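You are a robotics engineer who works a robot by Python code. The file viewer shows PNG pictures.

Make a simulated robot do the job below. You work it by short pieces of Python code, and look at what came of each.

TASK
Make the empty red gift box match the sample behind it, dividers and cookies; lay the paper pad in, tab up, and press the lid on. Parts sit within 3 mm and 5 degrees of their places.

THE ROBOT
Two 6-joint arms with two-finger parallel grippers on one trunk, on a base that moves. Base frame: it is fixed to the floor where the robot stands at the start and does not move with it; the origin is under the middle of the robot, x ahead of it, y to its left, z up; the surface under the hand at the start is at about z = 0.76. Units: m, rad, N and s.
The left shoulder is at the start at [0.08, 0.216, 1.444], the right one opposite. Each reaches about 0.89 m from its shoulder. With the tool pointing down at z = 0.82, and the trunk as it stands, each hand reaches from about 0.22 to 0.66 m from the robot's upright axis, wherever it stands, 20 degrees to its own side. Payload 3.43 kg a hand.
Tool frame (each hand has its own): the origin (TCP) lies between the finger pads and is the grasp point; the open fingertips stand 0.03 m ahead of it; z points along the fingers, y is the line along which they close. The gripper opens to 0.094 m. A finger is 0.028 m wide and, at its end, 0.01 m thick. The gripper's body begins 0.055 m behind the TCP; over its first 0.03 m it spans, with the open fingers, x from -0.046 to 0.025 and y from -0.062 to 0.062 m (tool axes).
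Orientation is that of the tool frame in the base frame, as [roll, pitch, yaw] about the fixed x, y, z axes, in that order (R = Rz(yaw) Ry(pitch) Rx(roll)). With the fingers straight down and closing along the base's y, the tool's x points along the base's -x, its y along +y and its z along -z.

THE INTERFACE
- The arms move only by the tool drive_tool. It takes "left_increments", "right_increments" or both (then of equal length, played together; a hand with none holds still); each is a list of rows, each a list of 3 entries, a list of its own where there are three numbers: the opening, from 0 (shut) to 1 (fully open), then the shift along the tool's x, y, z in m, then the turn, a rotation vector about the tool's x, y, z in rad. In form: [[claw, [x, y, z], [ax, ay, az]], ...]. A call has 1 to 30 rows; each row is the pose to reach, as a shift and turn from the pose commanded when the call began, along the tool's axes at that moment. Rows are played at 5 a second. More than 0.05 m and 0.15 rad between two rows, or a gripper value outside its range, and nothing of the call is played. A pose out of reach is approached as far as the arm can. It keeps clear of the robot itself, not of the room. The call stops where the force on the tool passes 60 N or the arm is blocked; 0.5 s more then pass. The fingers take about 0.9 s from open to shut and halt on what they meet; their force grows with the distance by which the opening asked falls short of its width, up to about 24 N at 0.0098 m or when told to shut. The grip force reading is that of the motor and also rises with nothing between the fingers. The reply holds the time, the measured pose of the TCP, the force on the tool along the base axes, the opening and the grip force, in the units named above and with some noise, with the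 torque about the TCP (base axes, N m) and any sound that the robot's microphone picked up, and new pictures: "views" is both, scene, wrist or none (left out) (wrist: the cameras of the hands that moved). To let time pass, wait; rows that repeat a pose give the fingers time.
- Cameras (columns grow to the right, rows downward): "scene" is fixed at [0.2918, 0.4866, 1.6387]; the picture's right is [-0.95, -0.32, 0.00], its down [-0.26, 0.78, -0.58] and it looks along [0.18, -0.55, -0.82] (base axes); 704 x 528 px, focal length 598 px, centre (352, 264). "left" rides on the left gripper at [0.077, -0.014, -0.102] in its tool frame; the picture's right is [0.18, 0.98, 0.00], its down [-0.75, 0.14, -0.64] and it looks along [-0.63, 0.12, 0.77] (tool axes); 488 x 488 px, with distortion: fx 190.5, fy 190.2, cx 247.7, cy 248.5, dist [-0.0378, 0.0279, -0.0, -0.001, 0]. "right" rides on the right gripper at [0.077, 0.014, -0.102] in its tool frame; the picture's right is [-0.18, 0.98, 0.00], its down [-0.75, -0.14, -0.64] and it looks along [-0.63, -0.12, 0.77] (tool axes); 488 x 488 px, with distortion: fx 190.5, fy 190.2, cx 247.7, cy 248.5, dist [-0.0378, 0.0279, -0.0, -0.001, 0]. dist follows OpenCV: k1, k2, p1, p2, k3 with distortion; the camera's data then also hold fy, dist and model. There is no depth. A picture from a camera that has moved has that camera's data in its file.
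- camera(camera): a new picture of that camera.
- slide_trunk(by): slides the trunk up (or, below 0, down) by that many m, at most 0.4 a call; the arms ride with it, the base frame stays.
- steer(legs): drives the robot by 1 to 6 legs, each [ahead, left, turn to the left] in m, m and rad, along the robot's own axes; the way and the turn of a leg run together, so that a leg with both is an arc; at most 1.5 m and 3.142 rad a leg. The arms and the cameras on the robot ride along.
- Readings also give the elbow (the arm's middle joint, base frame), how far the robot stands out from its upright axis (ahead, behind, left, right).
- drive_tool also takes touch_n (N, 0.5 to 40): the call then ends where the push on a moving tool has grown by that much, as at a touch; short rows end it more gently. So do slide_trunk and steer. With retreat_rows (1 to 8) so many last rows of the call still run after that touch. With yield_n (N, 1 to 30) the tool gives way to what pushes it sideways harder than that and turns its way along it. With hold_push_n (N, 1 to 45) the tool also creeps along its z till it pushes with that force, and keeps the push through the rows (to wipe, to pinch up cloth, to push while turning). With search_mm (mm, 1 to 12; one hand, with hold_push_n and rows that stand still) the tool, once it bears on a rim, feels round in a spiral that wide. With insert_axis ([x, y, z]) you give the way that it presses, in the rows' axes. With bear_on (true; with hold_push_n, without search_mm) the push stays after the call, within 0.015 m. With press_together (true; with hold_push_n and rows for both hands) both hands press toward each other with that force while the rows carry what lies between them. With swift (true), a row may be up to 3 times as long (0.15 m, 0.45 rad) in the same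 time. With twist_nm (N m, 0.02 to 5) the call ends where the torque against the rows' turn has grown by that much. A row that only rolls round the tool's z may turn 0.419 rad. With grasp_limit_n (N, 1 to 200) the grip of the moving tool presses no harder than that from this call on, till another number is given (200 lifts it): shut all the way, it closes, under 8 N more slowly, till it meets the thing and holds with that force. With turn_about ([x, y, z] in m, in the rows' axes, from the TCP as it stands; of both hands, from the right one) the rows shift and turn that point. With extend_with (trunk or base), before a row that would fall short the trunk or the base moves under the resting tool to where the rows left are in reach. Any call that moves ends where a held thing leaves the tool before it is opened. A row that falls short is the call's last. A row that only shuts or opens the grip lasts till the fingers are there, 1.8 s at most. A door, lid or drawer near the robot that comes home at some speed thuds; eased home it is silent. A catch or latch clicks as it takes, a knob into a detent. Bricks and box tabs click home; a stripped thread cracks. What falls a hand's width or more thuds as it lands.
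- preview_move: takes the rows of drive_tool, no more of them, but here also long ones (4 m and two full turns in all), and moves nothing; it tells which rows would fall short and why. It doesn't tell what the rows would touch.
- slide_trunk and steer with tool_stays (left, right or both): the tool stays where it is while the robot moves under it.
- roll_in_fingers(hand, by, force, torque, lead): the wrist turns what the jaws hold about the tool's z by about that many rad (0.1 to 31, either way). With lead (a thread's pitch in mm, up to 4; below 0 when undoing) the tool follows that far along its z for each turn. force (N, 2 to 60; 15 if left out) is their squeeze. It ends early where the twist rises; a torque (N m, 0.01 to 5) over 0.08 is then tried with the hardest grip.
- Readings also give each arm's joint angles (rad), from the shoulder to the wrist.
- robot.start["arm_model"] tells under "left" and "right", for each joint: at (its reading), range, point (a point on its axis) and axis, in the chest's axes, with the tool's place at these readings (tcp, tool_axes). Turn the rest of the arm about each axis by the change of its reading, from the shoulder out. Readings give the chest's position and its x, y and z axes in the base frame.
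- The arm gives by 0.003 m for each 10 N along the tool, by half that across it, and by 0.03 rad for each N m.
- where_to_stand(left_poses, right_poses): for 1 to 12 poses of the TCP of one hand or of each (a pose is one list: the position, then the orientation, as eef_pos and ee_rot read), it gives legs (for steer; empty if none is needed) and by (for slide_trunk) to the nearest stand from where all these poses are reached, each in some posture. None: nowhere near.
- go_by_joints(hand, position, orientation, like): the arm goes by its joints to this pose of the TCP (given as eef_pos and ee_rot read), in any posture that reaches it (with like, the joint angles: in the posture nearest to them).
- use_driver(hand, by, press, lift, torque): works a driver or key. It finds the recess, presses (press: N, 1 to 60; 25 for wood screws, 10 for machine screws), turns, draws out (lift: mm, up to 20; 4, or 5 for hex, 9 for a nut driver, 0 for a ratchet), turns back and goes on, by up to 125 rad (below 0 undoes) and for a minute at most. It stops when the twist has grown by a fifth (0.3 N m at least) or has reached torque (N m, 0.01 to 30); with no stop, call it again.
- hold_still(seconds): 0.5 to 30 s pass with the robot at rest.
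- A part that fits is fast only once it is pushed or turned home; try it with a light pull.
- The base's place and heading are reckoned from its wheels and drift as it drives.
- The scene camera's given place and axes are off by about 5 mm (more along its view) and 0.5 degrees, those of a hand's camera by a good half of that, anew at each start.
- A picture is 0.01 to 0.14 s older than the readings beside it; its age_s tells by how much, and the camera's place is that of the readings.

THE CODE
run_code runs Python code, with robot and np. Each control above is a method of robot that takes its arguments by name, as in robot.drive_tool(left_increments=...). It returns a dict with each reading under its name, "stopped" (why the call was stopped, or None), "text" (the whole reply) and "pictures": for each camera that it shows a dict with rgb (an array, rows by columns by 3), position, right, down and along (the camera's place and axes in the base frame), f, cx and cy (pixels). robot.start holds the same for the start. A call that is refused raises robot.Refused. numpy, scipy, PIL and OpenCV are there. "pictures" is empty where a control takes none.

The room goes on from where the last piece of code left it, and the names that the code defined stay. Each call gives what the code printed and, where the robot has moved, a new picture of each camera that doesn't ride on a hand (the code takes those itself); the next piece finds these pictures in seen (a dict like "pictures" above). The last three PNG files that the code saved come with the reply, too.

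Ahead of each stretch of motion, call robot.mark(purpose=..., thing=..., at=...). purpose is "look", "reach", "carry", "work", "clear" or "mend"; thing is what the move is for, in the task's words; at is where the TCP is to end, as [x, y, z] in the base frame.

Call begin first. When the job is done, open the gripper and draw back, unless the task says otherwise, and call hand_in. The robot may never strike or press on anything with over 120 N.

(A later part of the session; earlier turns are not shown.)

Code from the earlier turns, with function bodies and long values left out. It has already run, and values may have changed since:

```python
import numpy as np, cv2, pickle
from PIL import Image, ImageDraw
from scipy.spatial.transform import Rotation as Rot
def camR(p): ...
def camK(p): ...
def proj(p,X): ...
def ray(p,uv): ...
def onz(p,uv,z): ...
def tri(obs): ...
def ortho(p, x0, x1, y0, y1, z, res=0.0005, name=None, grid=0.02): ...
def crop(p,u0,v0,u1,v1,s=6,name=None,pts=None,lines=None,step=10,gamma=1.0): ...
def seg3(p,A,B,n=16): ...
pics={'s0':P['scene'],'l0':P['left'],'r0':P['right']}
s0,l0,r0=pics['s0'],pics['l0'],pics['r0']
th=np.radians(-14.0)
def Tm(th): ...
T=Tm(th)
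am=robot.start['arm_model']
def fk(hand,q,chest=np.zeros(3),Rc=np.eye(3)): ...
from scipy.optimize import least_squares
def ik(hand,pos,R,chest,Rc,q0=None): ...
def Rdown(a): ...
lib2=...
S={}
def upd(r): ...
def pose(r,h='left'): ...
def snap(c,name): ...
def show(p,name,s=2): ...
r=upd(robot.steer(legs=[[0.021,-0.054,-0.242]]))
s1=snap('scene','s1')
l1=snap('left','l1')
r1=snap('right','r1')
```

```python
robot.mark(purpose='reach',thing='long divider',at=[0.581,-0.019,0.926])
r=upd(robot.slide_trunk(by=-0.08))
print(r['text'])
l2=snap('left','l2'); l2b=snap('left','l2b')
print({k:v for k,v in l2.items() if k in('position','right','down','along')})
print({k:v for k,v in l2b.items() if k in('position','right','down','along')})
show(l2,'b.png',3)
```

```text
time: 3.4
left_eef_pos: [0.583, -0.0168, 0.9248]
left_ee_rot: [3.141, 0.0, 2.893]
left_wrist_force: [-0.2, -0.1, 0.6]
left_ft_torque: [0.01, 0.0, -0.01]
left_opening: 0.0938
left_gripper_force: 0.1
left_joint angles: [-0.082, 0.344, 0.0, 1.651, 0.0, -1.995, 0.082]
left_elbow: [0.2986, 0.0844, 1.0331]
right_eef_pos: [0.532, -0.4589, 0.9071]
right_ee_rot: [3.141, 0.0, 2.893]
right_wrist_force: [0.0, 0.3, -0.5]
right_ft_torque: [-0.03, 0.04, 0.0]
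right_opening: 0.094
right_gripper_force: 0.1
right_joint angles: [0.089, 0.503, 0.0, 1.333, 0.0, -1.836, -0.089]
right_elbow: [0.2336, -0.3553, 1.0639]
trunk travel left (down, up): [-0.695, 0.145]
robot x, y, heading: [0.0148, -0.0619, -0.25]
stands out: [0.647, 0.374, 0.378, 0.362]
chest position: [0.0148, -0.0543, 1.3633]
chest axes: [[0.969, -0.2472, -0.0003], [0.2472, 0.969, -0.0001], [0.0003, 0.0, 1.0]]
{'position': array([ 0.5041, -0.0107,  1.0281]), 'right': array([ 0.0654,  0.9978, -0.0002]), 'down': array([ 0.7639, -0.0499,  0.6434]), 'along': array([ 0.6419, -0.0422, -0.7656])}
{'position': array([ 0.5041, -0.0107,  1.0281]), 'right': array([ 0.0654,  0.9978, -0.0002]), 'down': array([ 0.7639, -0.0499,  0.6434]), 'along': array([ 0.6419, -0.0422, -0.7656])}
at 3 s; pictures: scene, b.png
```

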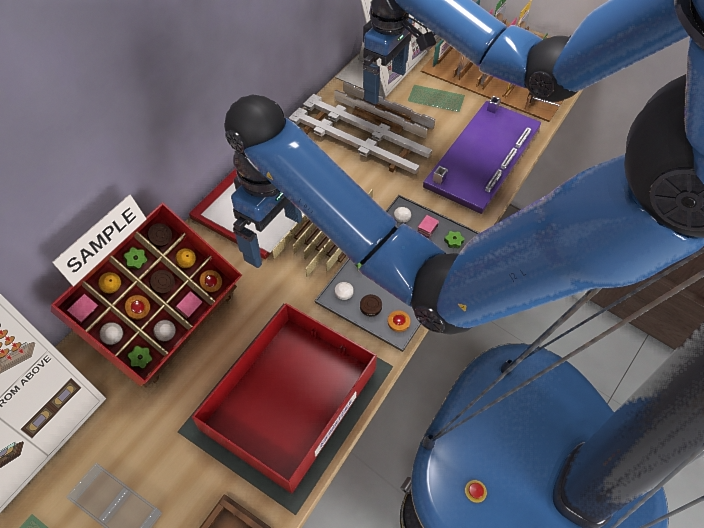

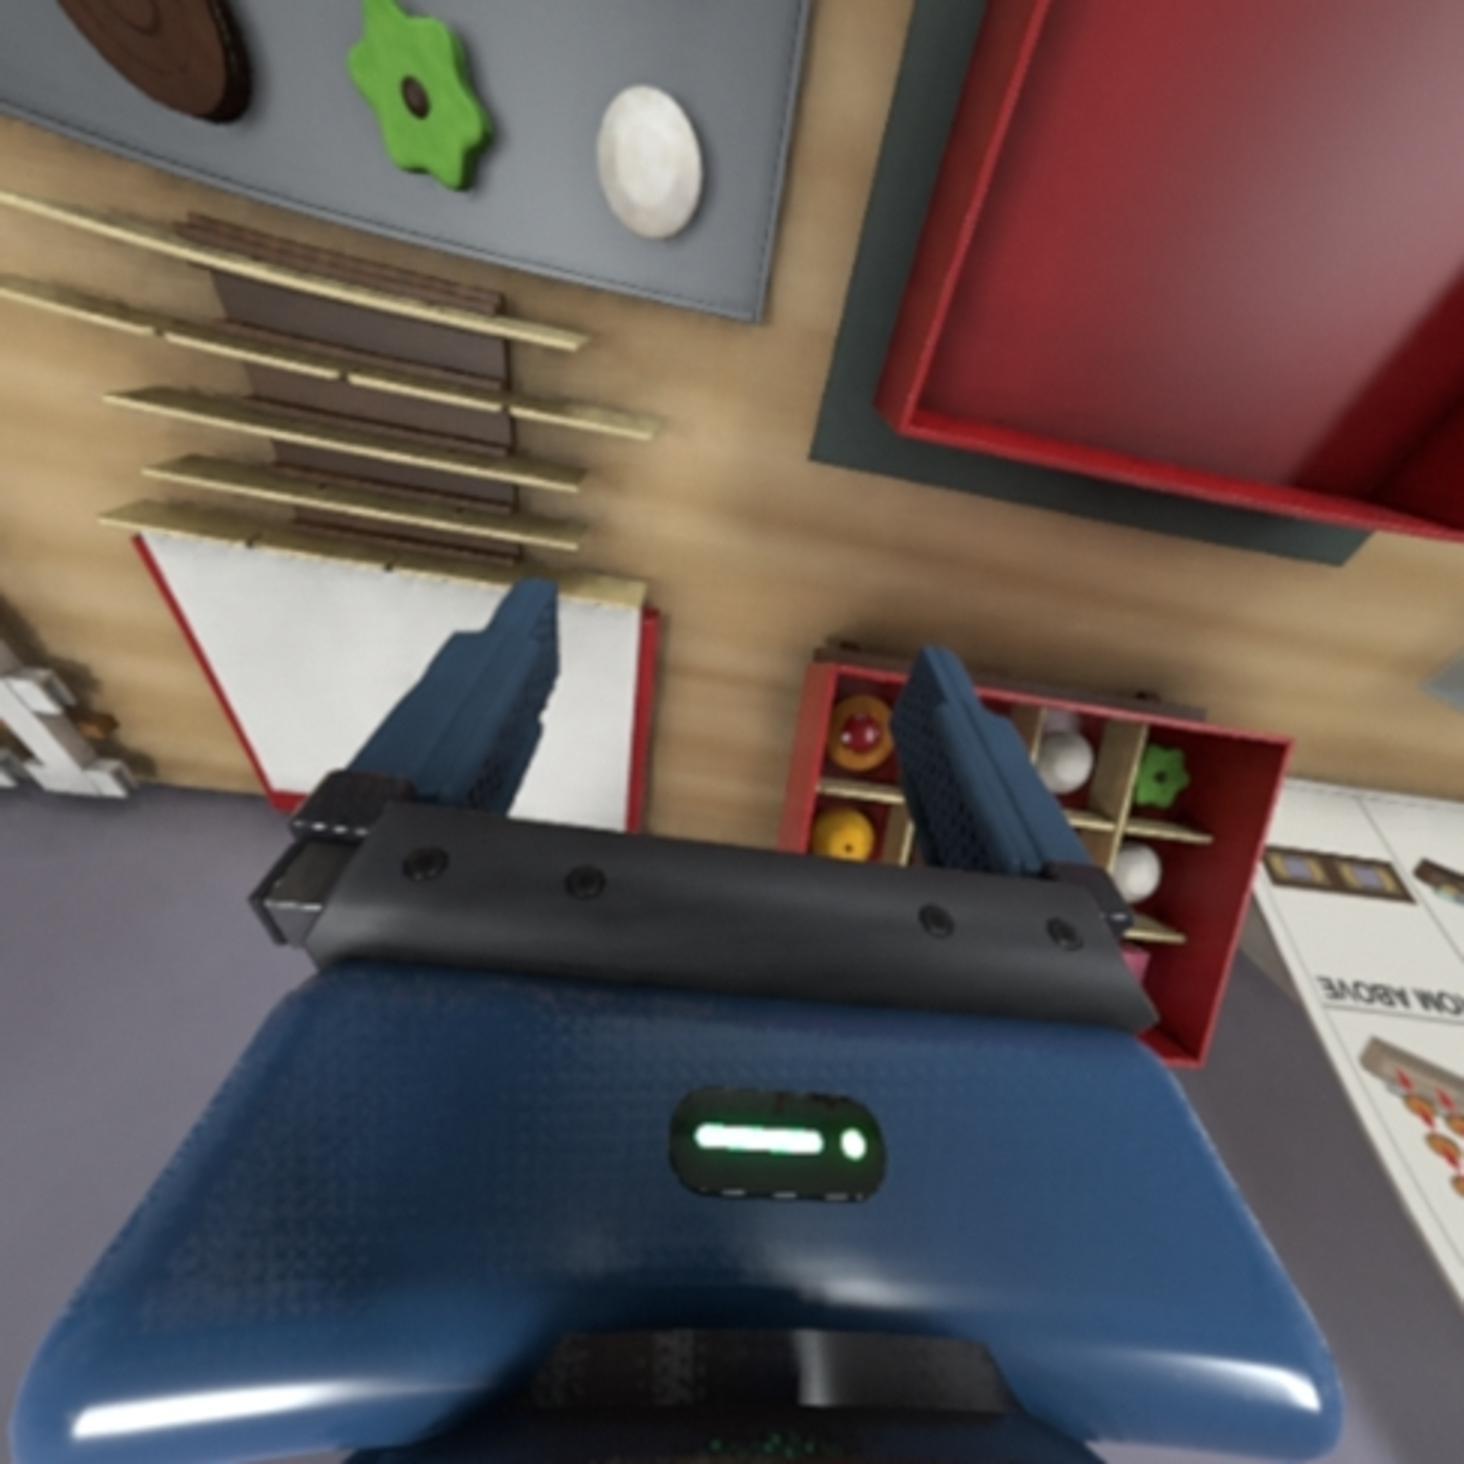

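```python
lib3=r'''
from scipy.ndimage import map_coordinates, gaussian_filter, gaussian_filter1d
from scipy.optimize import least_squares
TH=np.radians(-14.0)
T=np.array([[np.cos(TH),np.sin(TH),0],[-np.sin(TH),np.cos(TH),0],[0,0,1]])
def W(p):
    # picture with its camera pose in the work (table) frame
    q=dict(p)
    for k in('position','right','down','along'): q[k]=T@np.array(p[k])
    return q
def chan(p,w):
    return p['rgb'].astype(float)@np.array(w,float)
def find_line(p,A,B,w=(1/3,1/3,1/3),kind='ridge',half=3.0,n=20,minamp=6,t0=0.05,t1=0.95,side=None):
    # kind ridge / valley / edge; side: 3D direction; 'up' edge = brighter toward side
    img=chan(p,w); A=np.array(A,float);B=np.array(B,float)
    ts=np.linspace(t0,t1,n); X=A+np.outer(ts,B-A)
    uv=proj(p,X); uv2=proj(p,X+1e-4*(B-A)); tg=uv2-uv; tg/=np.linalg.norm(tg,axis=1,keepdims=True)
    nm=np.stack([-tg[:,1],tg[:,0]],1)
    if side is not None:
        sg=np.sign(((proj(p,X+1e-4*np.array(side,float))-uv)*nm).sum(1)); nm=nm*sg[:,None]
    s=np.arange(-half-2,half+2.01,0.1); out=[]
    H,Wd=img.shape
    dep=(X-p['position'])@np.array(p['along'])
    for i in range(n):
        if dep[i]<0.02 or not(4<uv[i,0]<Wd-5 and 4<uv[i,1]<H-5): continue
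        if 'mask' in p and p['mask'][int(uv[i,1]+.5),int(uv[i,0]+.5)]: continue
        pr=0
        for o in(-1,0,1):
            q=uv[i]+o*tg[i]+np.outer(s,nm[i]); pr=pr+map_coordinates(img,[q[:,1],q[:,0]],order=1,mode='nearest')/3
        if kind in('ridge','valley'):
            g=-gaussian_filter1d(pr,8,order=2,mode='nearest')*100*2*(1 if kind=='ridge' else -1)
        else:
            g=gaussian_filter1d(pr,6,order=1,mode='nearest')*10*2
            g={'up':g,'dn':-g,'edge':np.abs(g)}[kind]
        m=np.abs(s)<=half; j=np.argmax(np.where(m,g,-1e9))
        if g[j]<minamp or abs(s[j])>half-0.15: continue
        out.append(uv[i]+s[j]*nm[i])
    return np.array(out).reshape(-1,2)
def line_res(p,uv,A,B):
    # distance (approx px) of image points from the projected 3D line
    A=np.array(A,float);B=np.array(B,float); D=ray(p,uv); C=p['position']
    u=(B-A)/np.linalg.norm(B-A); w0=A-C
    b=D@u; t=(b*(D@w0)-u@w0)/(1-b*b)
    X=A+np.outer(t,u); q=proj(p,X); tg=proj(p,X+1e-4*u)-q; tg/=np.linalg.norm(tg,axis=1,keepdims=True)
    return (uv-q)[:,0]*(-tg[:,1])+(uv-q)[:,1]*tg[:,0]
def Rdown(a):
    a=np.radians(a); x=np.array([np.cos(a),np.sin(a),0]); z=np.array([0,0,-1.]); return np.stack([x,np.cross(z,x),z],1)
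'''
open('lib3.py','w').write(lib3); exec(lib3)
L1,L2=W(l1),W(l2)
xs0={'L1':0.616,'s1':0.592,'s2':0.568,'L2':0.5445,'s3':0.520}
for nm,a,b in [('L2 left',(225,133.5),(218,145)),('L2 slotL',(187,126.5),(168.5,136)),('L2 slotM',(146,118),(114.5,125.5)),('L2 slotR',(102.5,108),(53.5,110.5)),('s2 left',(204.5,148),(193,162.5)),('s2 right',(86.5,125),(35,132.5)),('L1 right',(80.5,157.5),(33.5,172.5)),('green',(169,50.5),(138,32))]:
    print(nm,tri([(L1,a),(L2,b)]),onz(L1,a,0.788),onz(L2,b,0.788))
crop(l2,0,60,240,220,6,'a.png',gamma=0.8)
```

```text
L2 left (array([0.5499, 0.0846, 0.7652]), [array([-0.04, -0.04]), array([0.06, 0.05])]) [0.5461 0.0863 0.788 ] [0.5448 0.0869 0.788 ]
L2 slotL (array([0.5487, 0.0282, 0.7752]), [array([-0.21, -0.41]), array([0.29, 0.51])]) [0.547  0.0316 0.788 ] [0.5454 0.0321 0.788 ]
L2 slotM (array([ 0.548 , -0.0283,  0.7799]), [array([-0.17, -0.38]), array([0.27, 0.49])]) [ 0.547  -0.0247  0.788 ] [ 0.5457 -0.0238  0.788 ]
L2 slotR (array([ 0.547 , -0.0844,  0.7812]), [array([-0.35, -0.73]), array([0.65, 1.  ])]) [ 0.5466 -0.0802  0.788 ] [ 0.5447 -0.0793  0.788 ]
s2 left (array([0.5772, 0.0534, 0.7628]), [array([-0.01, -0.01]), array([0.01, 0.01])]) [0.5711 0.0575 0.788 ] [0.5691 0.0589 0.788 ]
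s2 right (array([ 0.5726, -0.1131,  0.7816]), [array([-0.37, -0.6 ]), array([0.65, 0.79])]) [ 0.5717 -0.1085  0.788 ] [ 0.5698 -0.1075  0.788 ]
L1 right (array([ 0.6215, -0.1395,  0.7811]), [array([-0.58, -0.74]), array([0.94, 0.91])]) [ 0.6198 -0.1338  0.788 ] [ 0.6169 -0.133   0.788 ]
green (array([0.4731, 0.0092, 0.7734]), [array([ 0.05, -0.92]), array([0.06, 1.39])]) [0.4747 0.0134 0.788 ] [0.4734 0.0152 0.788 ]
at 3 s; pictures: a.png
```

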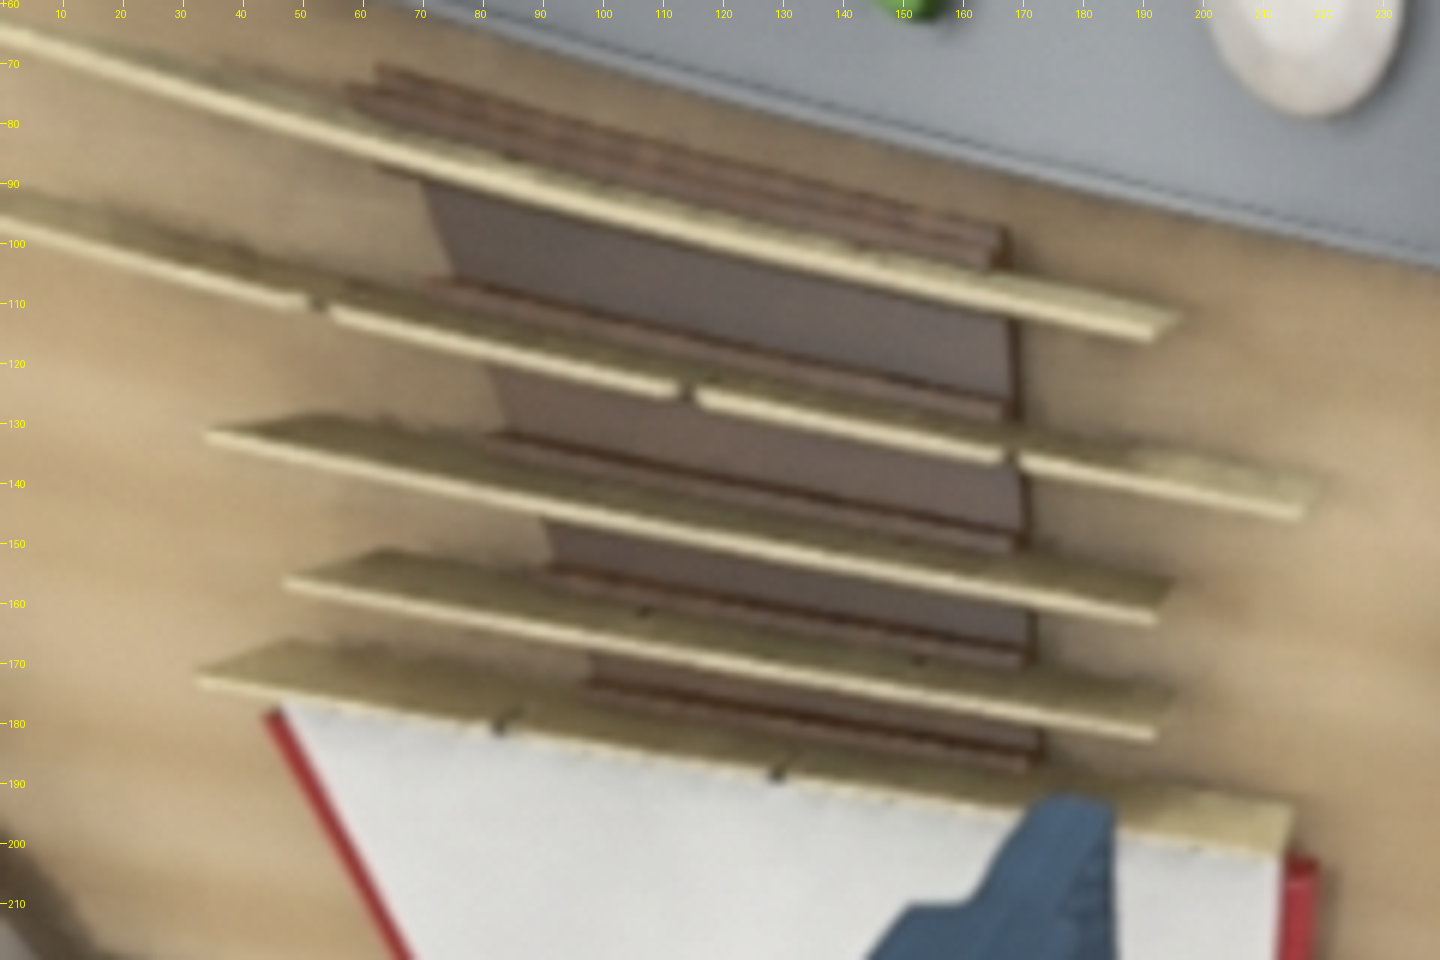

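```python
lib4=r'''
from scipy.spatial.transform import Slerp
from scipy.special import comb
CMD={}; LOG=[]; OPEN={'left':1.0,'right':1.0}
def wpose(r,h='left'):
    p,R=pose(r,h); return T@p,T@R
def yawof(R): return np.degrees(np.arctan2(R[1,0],R[0,0]))%360
def tilt(R): return np.degrees(np.array([R[0,2],R[1,2]]))
def blend(pts,rad):
    pts=[np.array(p,float) for p in pts]; out=[pts[0]]
    for i in range(1,len(pts)-1):
        a,b,c=pts[i-1],pts[i],pts[i+1]; la=np.linalg.norm(b-a); lc=np.linalg.norm(c-b)
        ra=min(rad,la*(1.0 if i==1 else .5)); rc=min(rad,lc*(1.0 if i==len(pts)-2 else .5))
        A=b+(a-b)*ra/max(la,1e-9); C=b+(c-b)*rc/max(lc,1e-9)
        for t in np.linspace(0,1,25): out.append((1-t)**2*A+2*t*(1-t)*b+t*t*C)
    out.append(pts[-1]); return np.array(out)
def ease(t,a=0.25):
    v=1/(1-a)
    return np.where(t<a,v*t*t/(2*a),np.where(t>1-a,1-v*(1-t)**2/(2*a),v*(t-a/2)))
def plan(p0,R0,c0,pts,R1=None,c1=None,rad=0.04,step=0.04,rot=(0,1),grip=(0,1),nmin=2,astep=0.14):
    P=blend([p0]+list(pts),rad); d=np.r_[0,np.cumsum(np.linalg.norm(np.diff(P,axis=0),axis=1)+1e-12)]
    R1=R0 if R1 is None else R1; c1=c0 if c1 is None else c1
    rv=Rot.from_matrix(R0.T@R1).as_rotvec()
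    for n in range(nmin,60):
        s=ease(np.arange(n+1)/n)
        X=np.stack([np.interp(s*d[-1],d,P[:,k]) for k in range(3)],1)
        f=np.clip((s-rot[0])/(rot[1]-rot[0]),0,1); g=np.clip((s-grip[0])/(grip[1]-grip[0]),0,1)
        if np.linalg.norm(np.diff(X,axis=0),axis=1).max()<=step and np.diff(f).max()*np.linalg.norm(rv)<=astep: break
    return [(X[i],R0@Rot.from_rotvec(rv*f[i]).as_matrix(),c0+(c1-c0)*g[i]) for i in range(1,n+1)]
def torows(path,p0,R0):
    return [[float(np.clip(c,0,1)),[float(v) for v in R0.T@(p-p0)],[float(v) for v in Rot.from_matrix(R0.T@R).as_rotvec()]] for p,R,c in path]
def report(r,h='left'):
    p,R=wpose(r,h)
    print(f"t={r['time']} stop={r['stopped']} pos={p} yaw={yawof(R):.2f} tilt={tilt(R).round(2)} F={(T@np.array(r[h+'_wrist_force'])).round(1)} M={(T@np.array(r[h+'_ft_torque'])).round(2)} open={r[h+'_opening']} gf={r[h+'_gripper_force']}")
    extra=[l for l in r['text'].split('\n') if not l.startswith(('time','left_','right_','trunk travel','robot x','stands out','chest '))]
    if extra: print('   ',extra)
def play(path,h='left',name=None,**kw):
    p0,R0=CMD[h]
    r=upd(robot.drive_tool(**{h+'_increments':torows(path,p0,R0)},**kw))
    p,R=wpose(r,h)
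    if r['stopped'] is None and not any(k in kw for k in('hold_push_n','yield_n')): CMD[h]=(path[-1][0].copy(),path[-1][1].copy()); OPEN[h]=path[-1][2]
    else: CMD[h]=(p,R); OPEN[h]=path[-1][2]
    LOG.append((h,CMD[h],p,R,r['time'])); report(r,h)
    if name: snap(h,name); pics[name]['cmd']=CMD[h]
    return r
def go(pts,a=None,c=None,h='left',name=None,R1=None,kw={},**pk):
    p0,R0=CMD[h]
    if a is not None: R1=Rdown(a)
    return play(plan(p0,R0,OPEN[h],pts,R1,c,**pk),h,name,**kw)
def mark(purpose,thing,at): robot.mark(purpose=purpose,thing=thing,at=[round(float(v),4) for v in T.T@np.array(at,float)])
def campose_tool(p):
    # tool pose (work frame) that belongs to the camera pose stated in a picture
    h=p['cam']; Rc=T@camR(p); R=Rc@RCN[h].T; return T@p['position']-R@PCN[h],R
'''
open('lib4.py','w').write(lib4); exec(lib4)
# nominal mount from the start pictures (tool axes at the start are known from the arm model)
RCN={};PCN={}
for h,p in(('left',l0),('right',r0)):
    Rt=np.array(robot.start['chest axes']).T@np.array(am[h]['tool_axes']).T
    print(h,(Rt.T@camR(p)).T, Rt.T@(p['position']-np.array(robot.start[h+'_eef_pos'])))
    RCN[h]=Rt.T@camR(p)
PCN={'left':np.array([0.077,-0.014,-0.102]),'right':np.array([0.077,0.014,-0.102])}
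l0['cam']='left'; r0['cam']='right'
for p in(l0,l1,l2):
    q,R=campose_tool(p); print(T.T@q,q,yawof(R),tilt(R))
print(wpose(S))
CMD['left']=campose_tool(l2)
mark('reach','long divider',[0.545,-0.024,0.86])
r=go([[0.545,-0.024,0.90],[0.545,-0.024,0.86]],a=90.3,c=0.13,name='l3',rot=(0,0.9))
l3=pics['l3']; q,R=campose_tool(l3); print(q,yawof(R),tilt(R))
show(l3,'a.png',3)
```

```text
left [[ 0.1844  0.9829  0.0013]
 [-0.7541  0.1423 -0.6412]
 [-0.6304  0.1172  0.7674]] [ 0.077  -0.0134 -0.1009]
right [[-0.1847  0.9828  0.0008]
 [-0.7549 -0.1414 -0.6404]
 [-0.6293 -0.1189  0.768 ]] [ 0.0749  0.0151 -0.1004]
[0.5411 0.178  1.0052] [0.482  0.3036 1.0052] 194.0 [0. 0.]
[ 0.5829 -0.0179  1.0071] [0.5699 0.1236 1.0071] 179.70545971340815 [0.0731 0.2192]
[ 0.5825 -0.0162  0.9263] [0.5691 0.1252 0.9263] 179.62621882967056 [0.1461 0.0914]
(array([0.5697, 0.1247, 0.9248]), array([[-1.    ,  0.0042,  0.    ],
       [ 0.0042,  1.    ,  0.0006],
       [ 0.    ,  0.0006, -1.    ]]))
t=7.1 stop=None pos=[ 0.5441 -0.024   0.8595] yaw=90.15 tilt=[-0.44  0.17] F=[-0.2  0.1 -0.1] M=[ 0.02  0.   -0.01] open=0.0119 gf=0.1
    ["left joints allow a turn about the tool's z of: [1.745, -4.014]"]
[ 0.5445 -0.0227  0.8582] 90.19896848211742 [-0.2956  0.0677]
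at 7 s; pictures: scene, a.png
```

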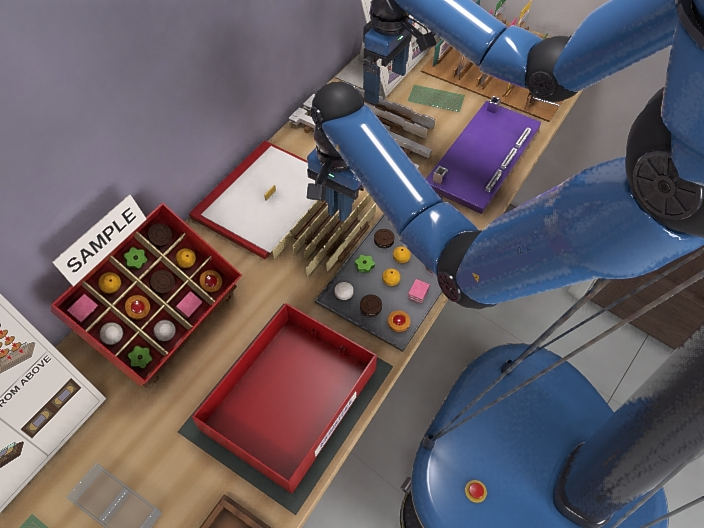

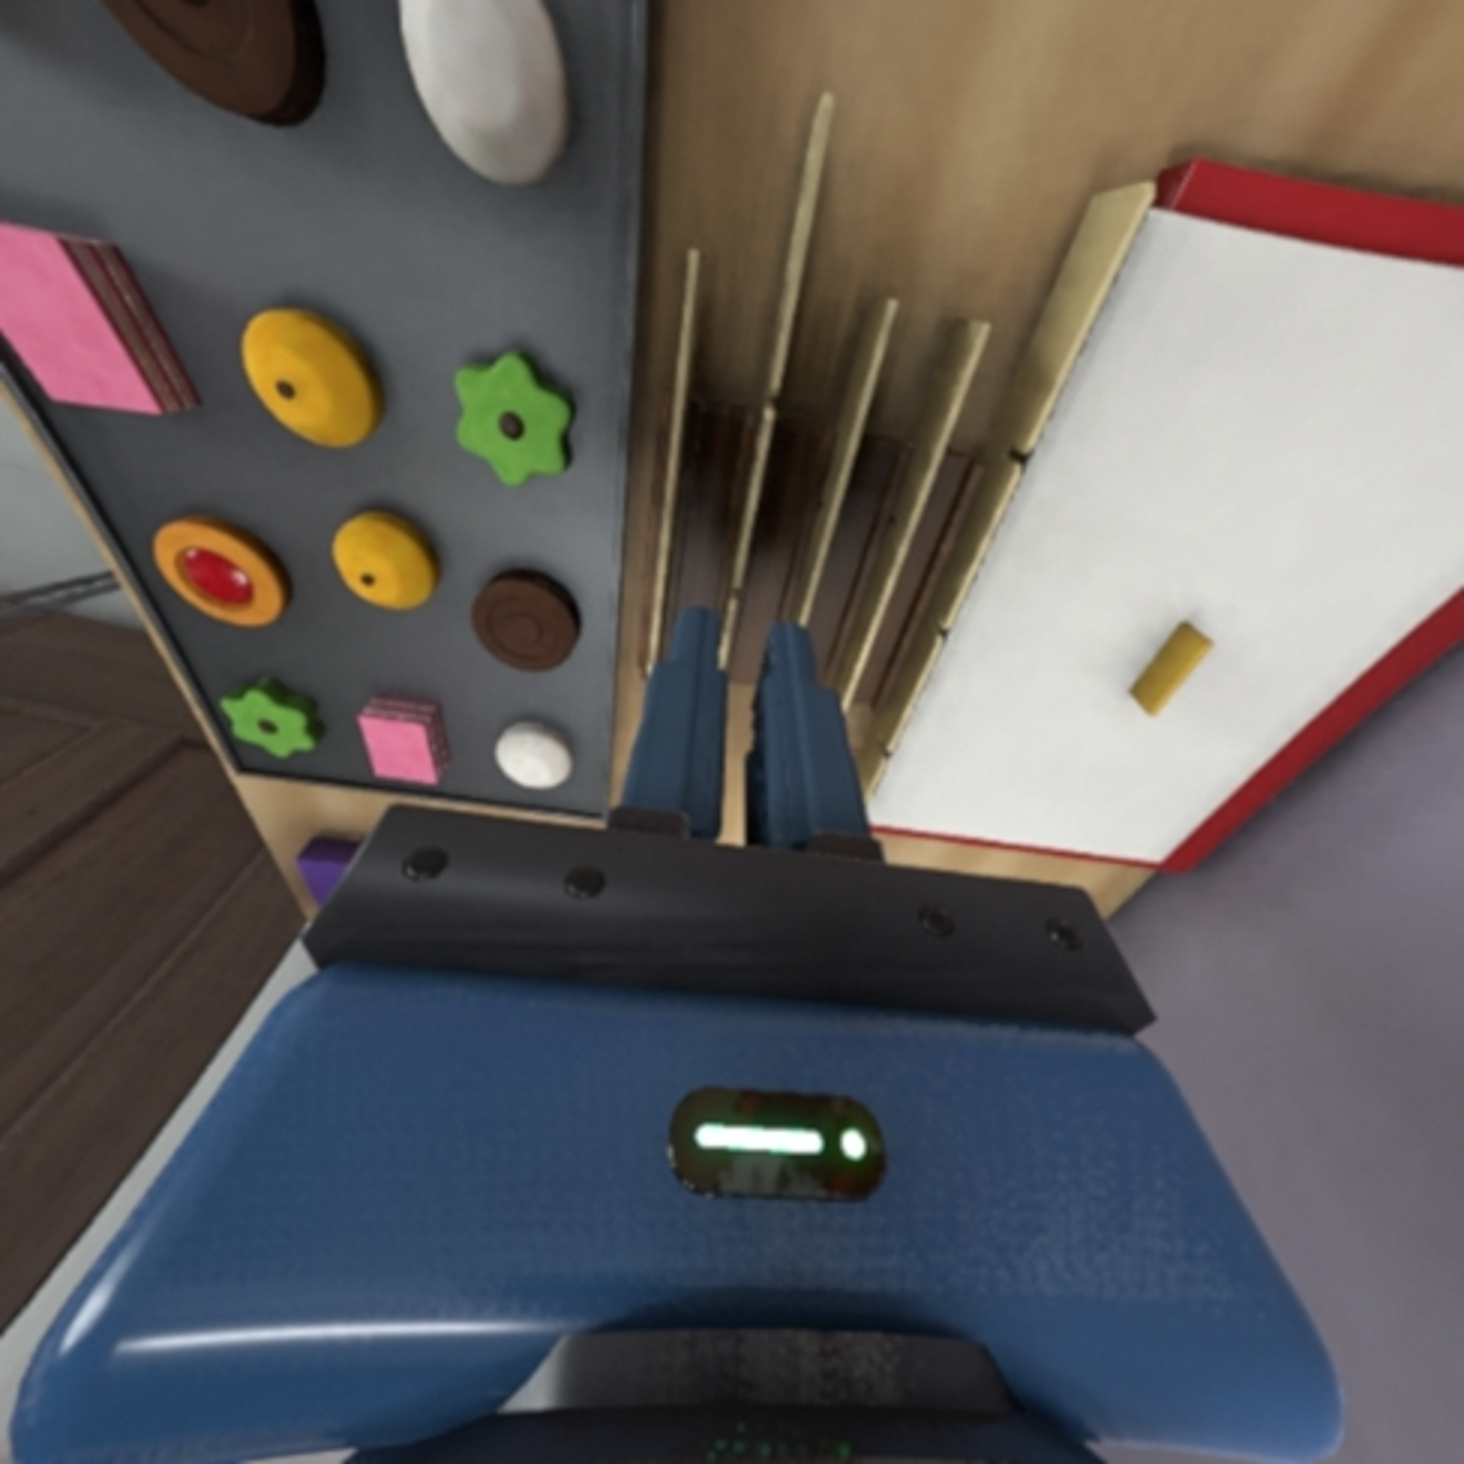

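```python
def nomR(sgn):
    r=np.array([0.1845*sgn,0.9828,0]); a=np.array([-0.6298,0.118*sgn,0.7677]); a/=np.linalg.norm(a); r-=a*(r@a); r/=np.linalg.norm(r)
    return np.stack([r,np.cross(a,r),a],1)
RCN={'left':nomR(1),'right':nomR(-1)}
def toolcam(p,dp=np.zeros(3),dr=np.zeros(3)):
    h=p['cam']; q=dict(p); R=Rot.from_rotvec(dr).as_matrix()@RCN[h]
    q['position']=PCN[h]+dp; q['right'],q['down'],q['along']=R.T
    return q
def fingerlines(p,w):
    L=[]
    for s in(-1,1):
        for x in(-0.014,0.014):
            L.append(seg3(p,[x,s*w/2,0.03],[x,s*w/2,-0.02]))
            L.append(seg3(p,[x,s*w/2,0.03],[x,s*(w/2+0.01),0.03]))
        L.append(seg3(p,[0.014,s*(w/2+0.01),0.03],[0.014,s*(w/2+0.01),0.01]))
        L.append(seg3(p,[-0.014,s*w/2,0.03],[0.014,s*w/2,0.03]))
    return L
crop(l3,195,185,305,295,11,'a.png',lines=fingerlines(toolcam(l3),0.0119),gamma=0.6)
crop(l2,100,180,380,300,5,'b.png',lines=fingerlines(toolcam(l2),0.0938),gamma=0.6)
L3=W(l3)
for nm,uv in[('end',(275.5,31)),('slotL',(256.7,133.3)),('slotM',(245,197))]: print(nm,onz(L3,uv,0.787))
crop(l3,200,20,400,220,6,'c.png',gamma=0.8)
q=np.array(S['left_joint angles']); print(q)
Rc=np.array(S['chest axes']).T; print(S['chest position'],Rc)
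```

```text
end [0.5412 0.0844 0.787 ]
slotL [0.5415 0.0304 0.787 ]
slotM [ 0.5421 -0.0245  0.787 ]
[-0.405  0.346  0.     1.433  0.002 -1.785 -1.159]
[0.0146, -0.0545, 1.3633] [[ 0.969   0.2472  0.0002]
 [-0.2472  0.969  -0.0001]
 [-0.0002  0.0001  1.    ]]
at 7 s; pictures: a.png, b.png, c.png
```

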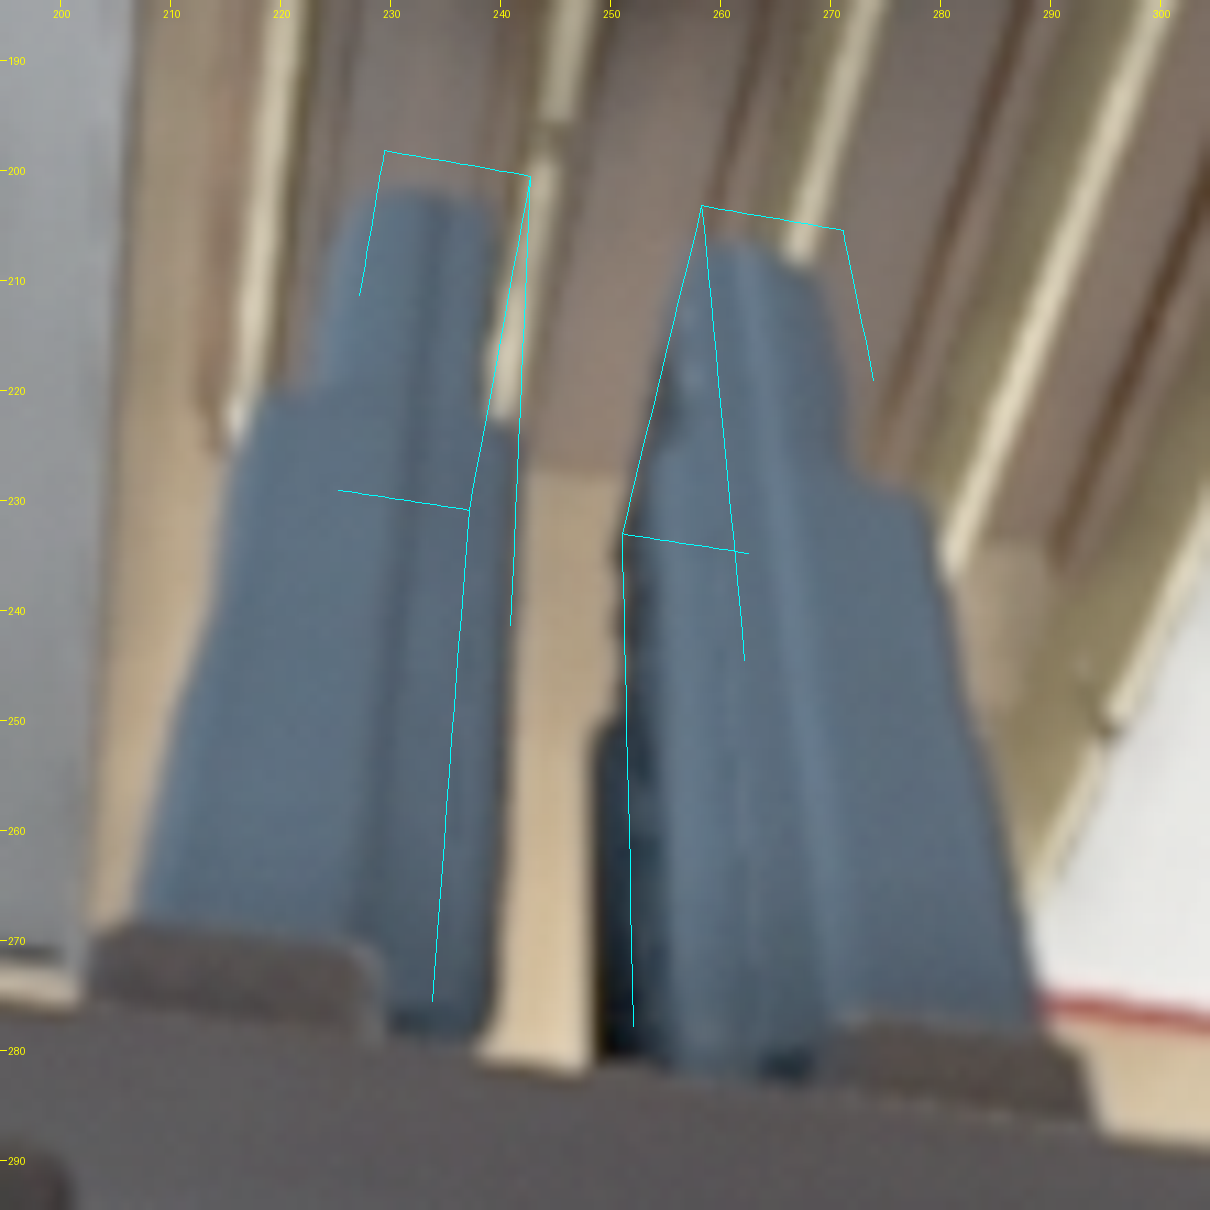

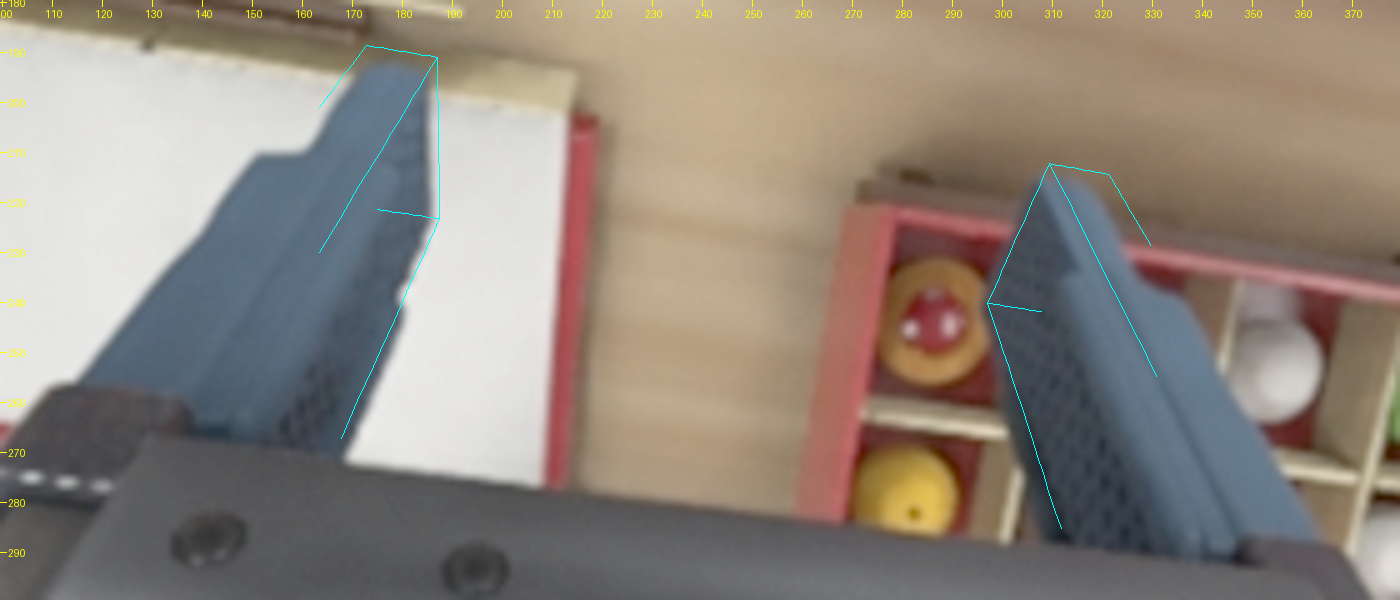

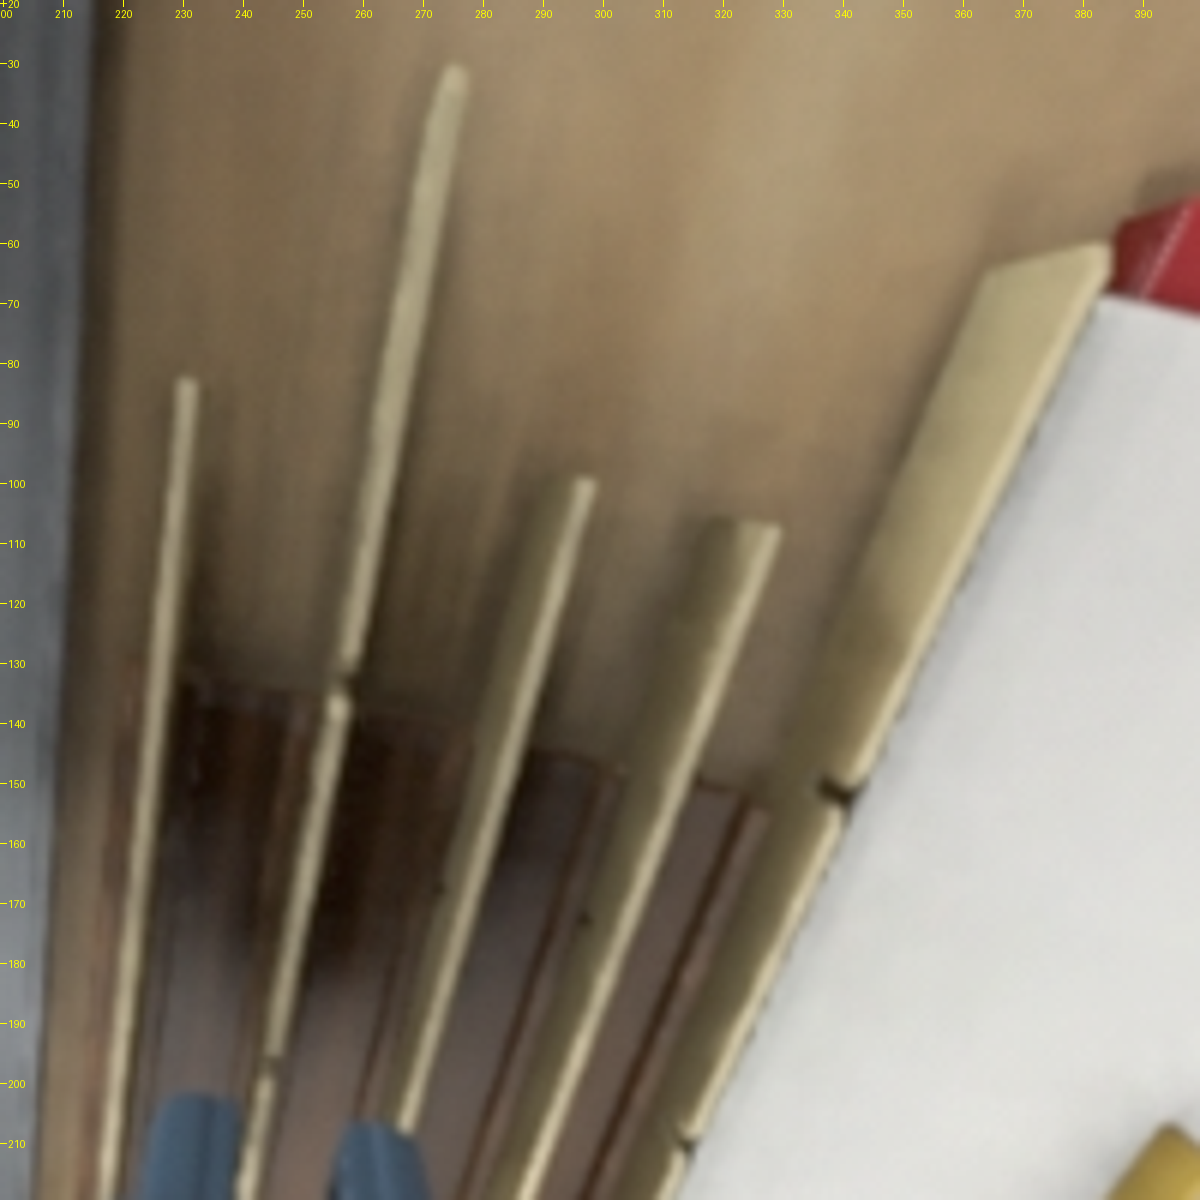

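```python
def blob(p,uv,r=3,w=(1/3,1/3,1/3),sign=-1):
    img=chan(p,w); c=np.array(uv,float)
    for it in range(6):
        g=np.arange(-r,r+.01,0.25); U,V=np.meshgrid(g,g); m=U*U+V*V<=r*r
        v=sign*map_coordinates(img,[c[1]+V,c[0]+U],order=1)
        ring=v[m&(U*U+V*V>(r-0.8)**2)]; base=np.median(ring); pk=v[m].max()
        wt=np.clip(v-base-0.25*(pk-base),0,None)*m
        c=c+np.array([(wt*U).sum(),(wt*V).sum()])/wt.sum()
    return c
s2=dict(seen['scene']); s2['cam']='scene'; pics['s2']=s2
crop(l3,0,60,220,290,6,'a.png',gamma=0.8)
crop(l3,270,40,488,300,5,'b.png',gamma=0.8)
crop(s2,255,185,450,360,7,'c.png',gamma=0.8)
```

```text
at 7 s; pictures: a.png, b.png, c.png
```

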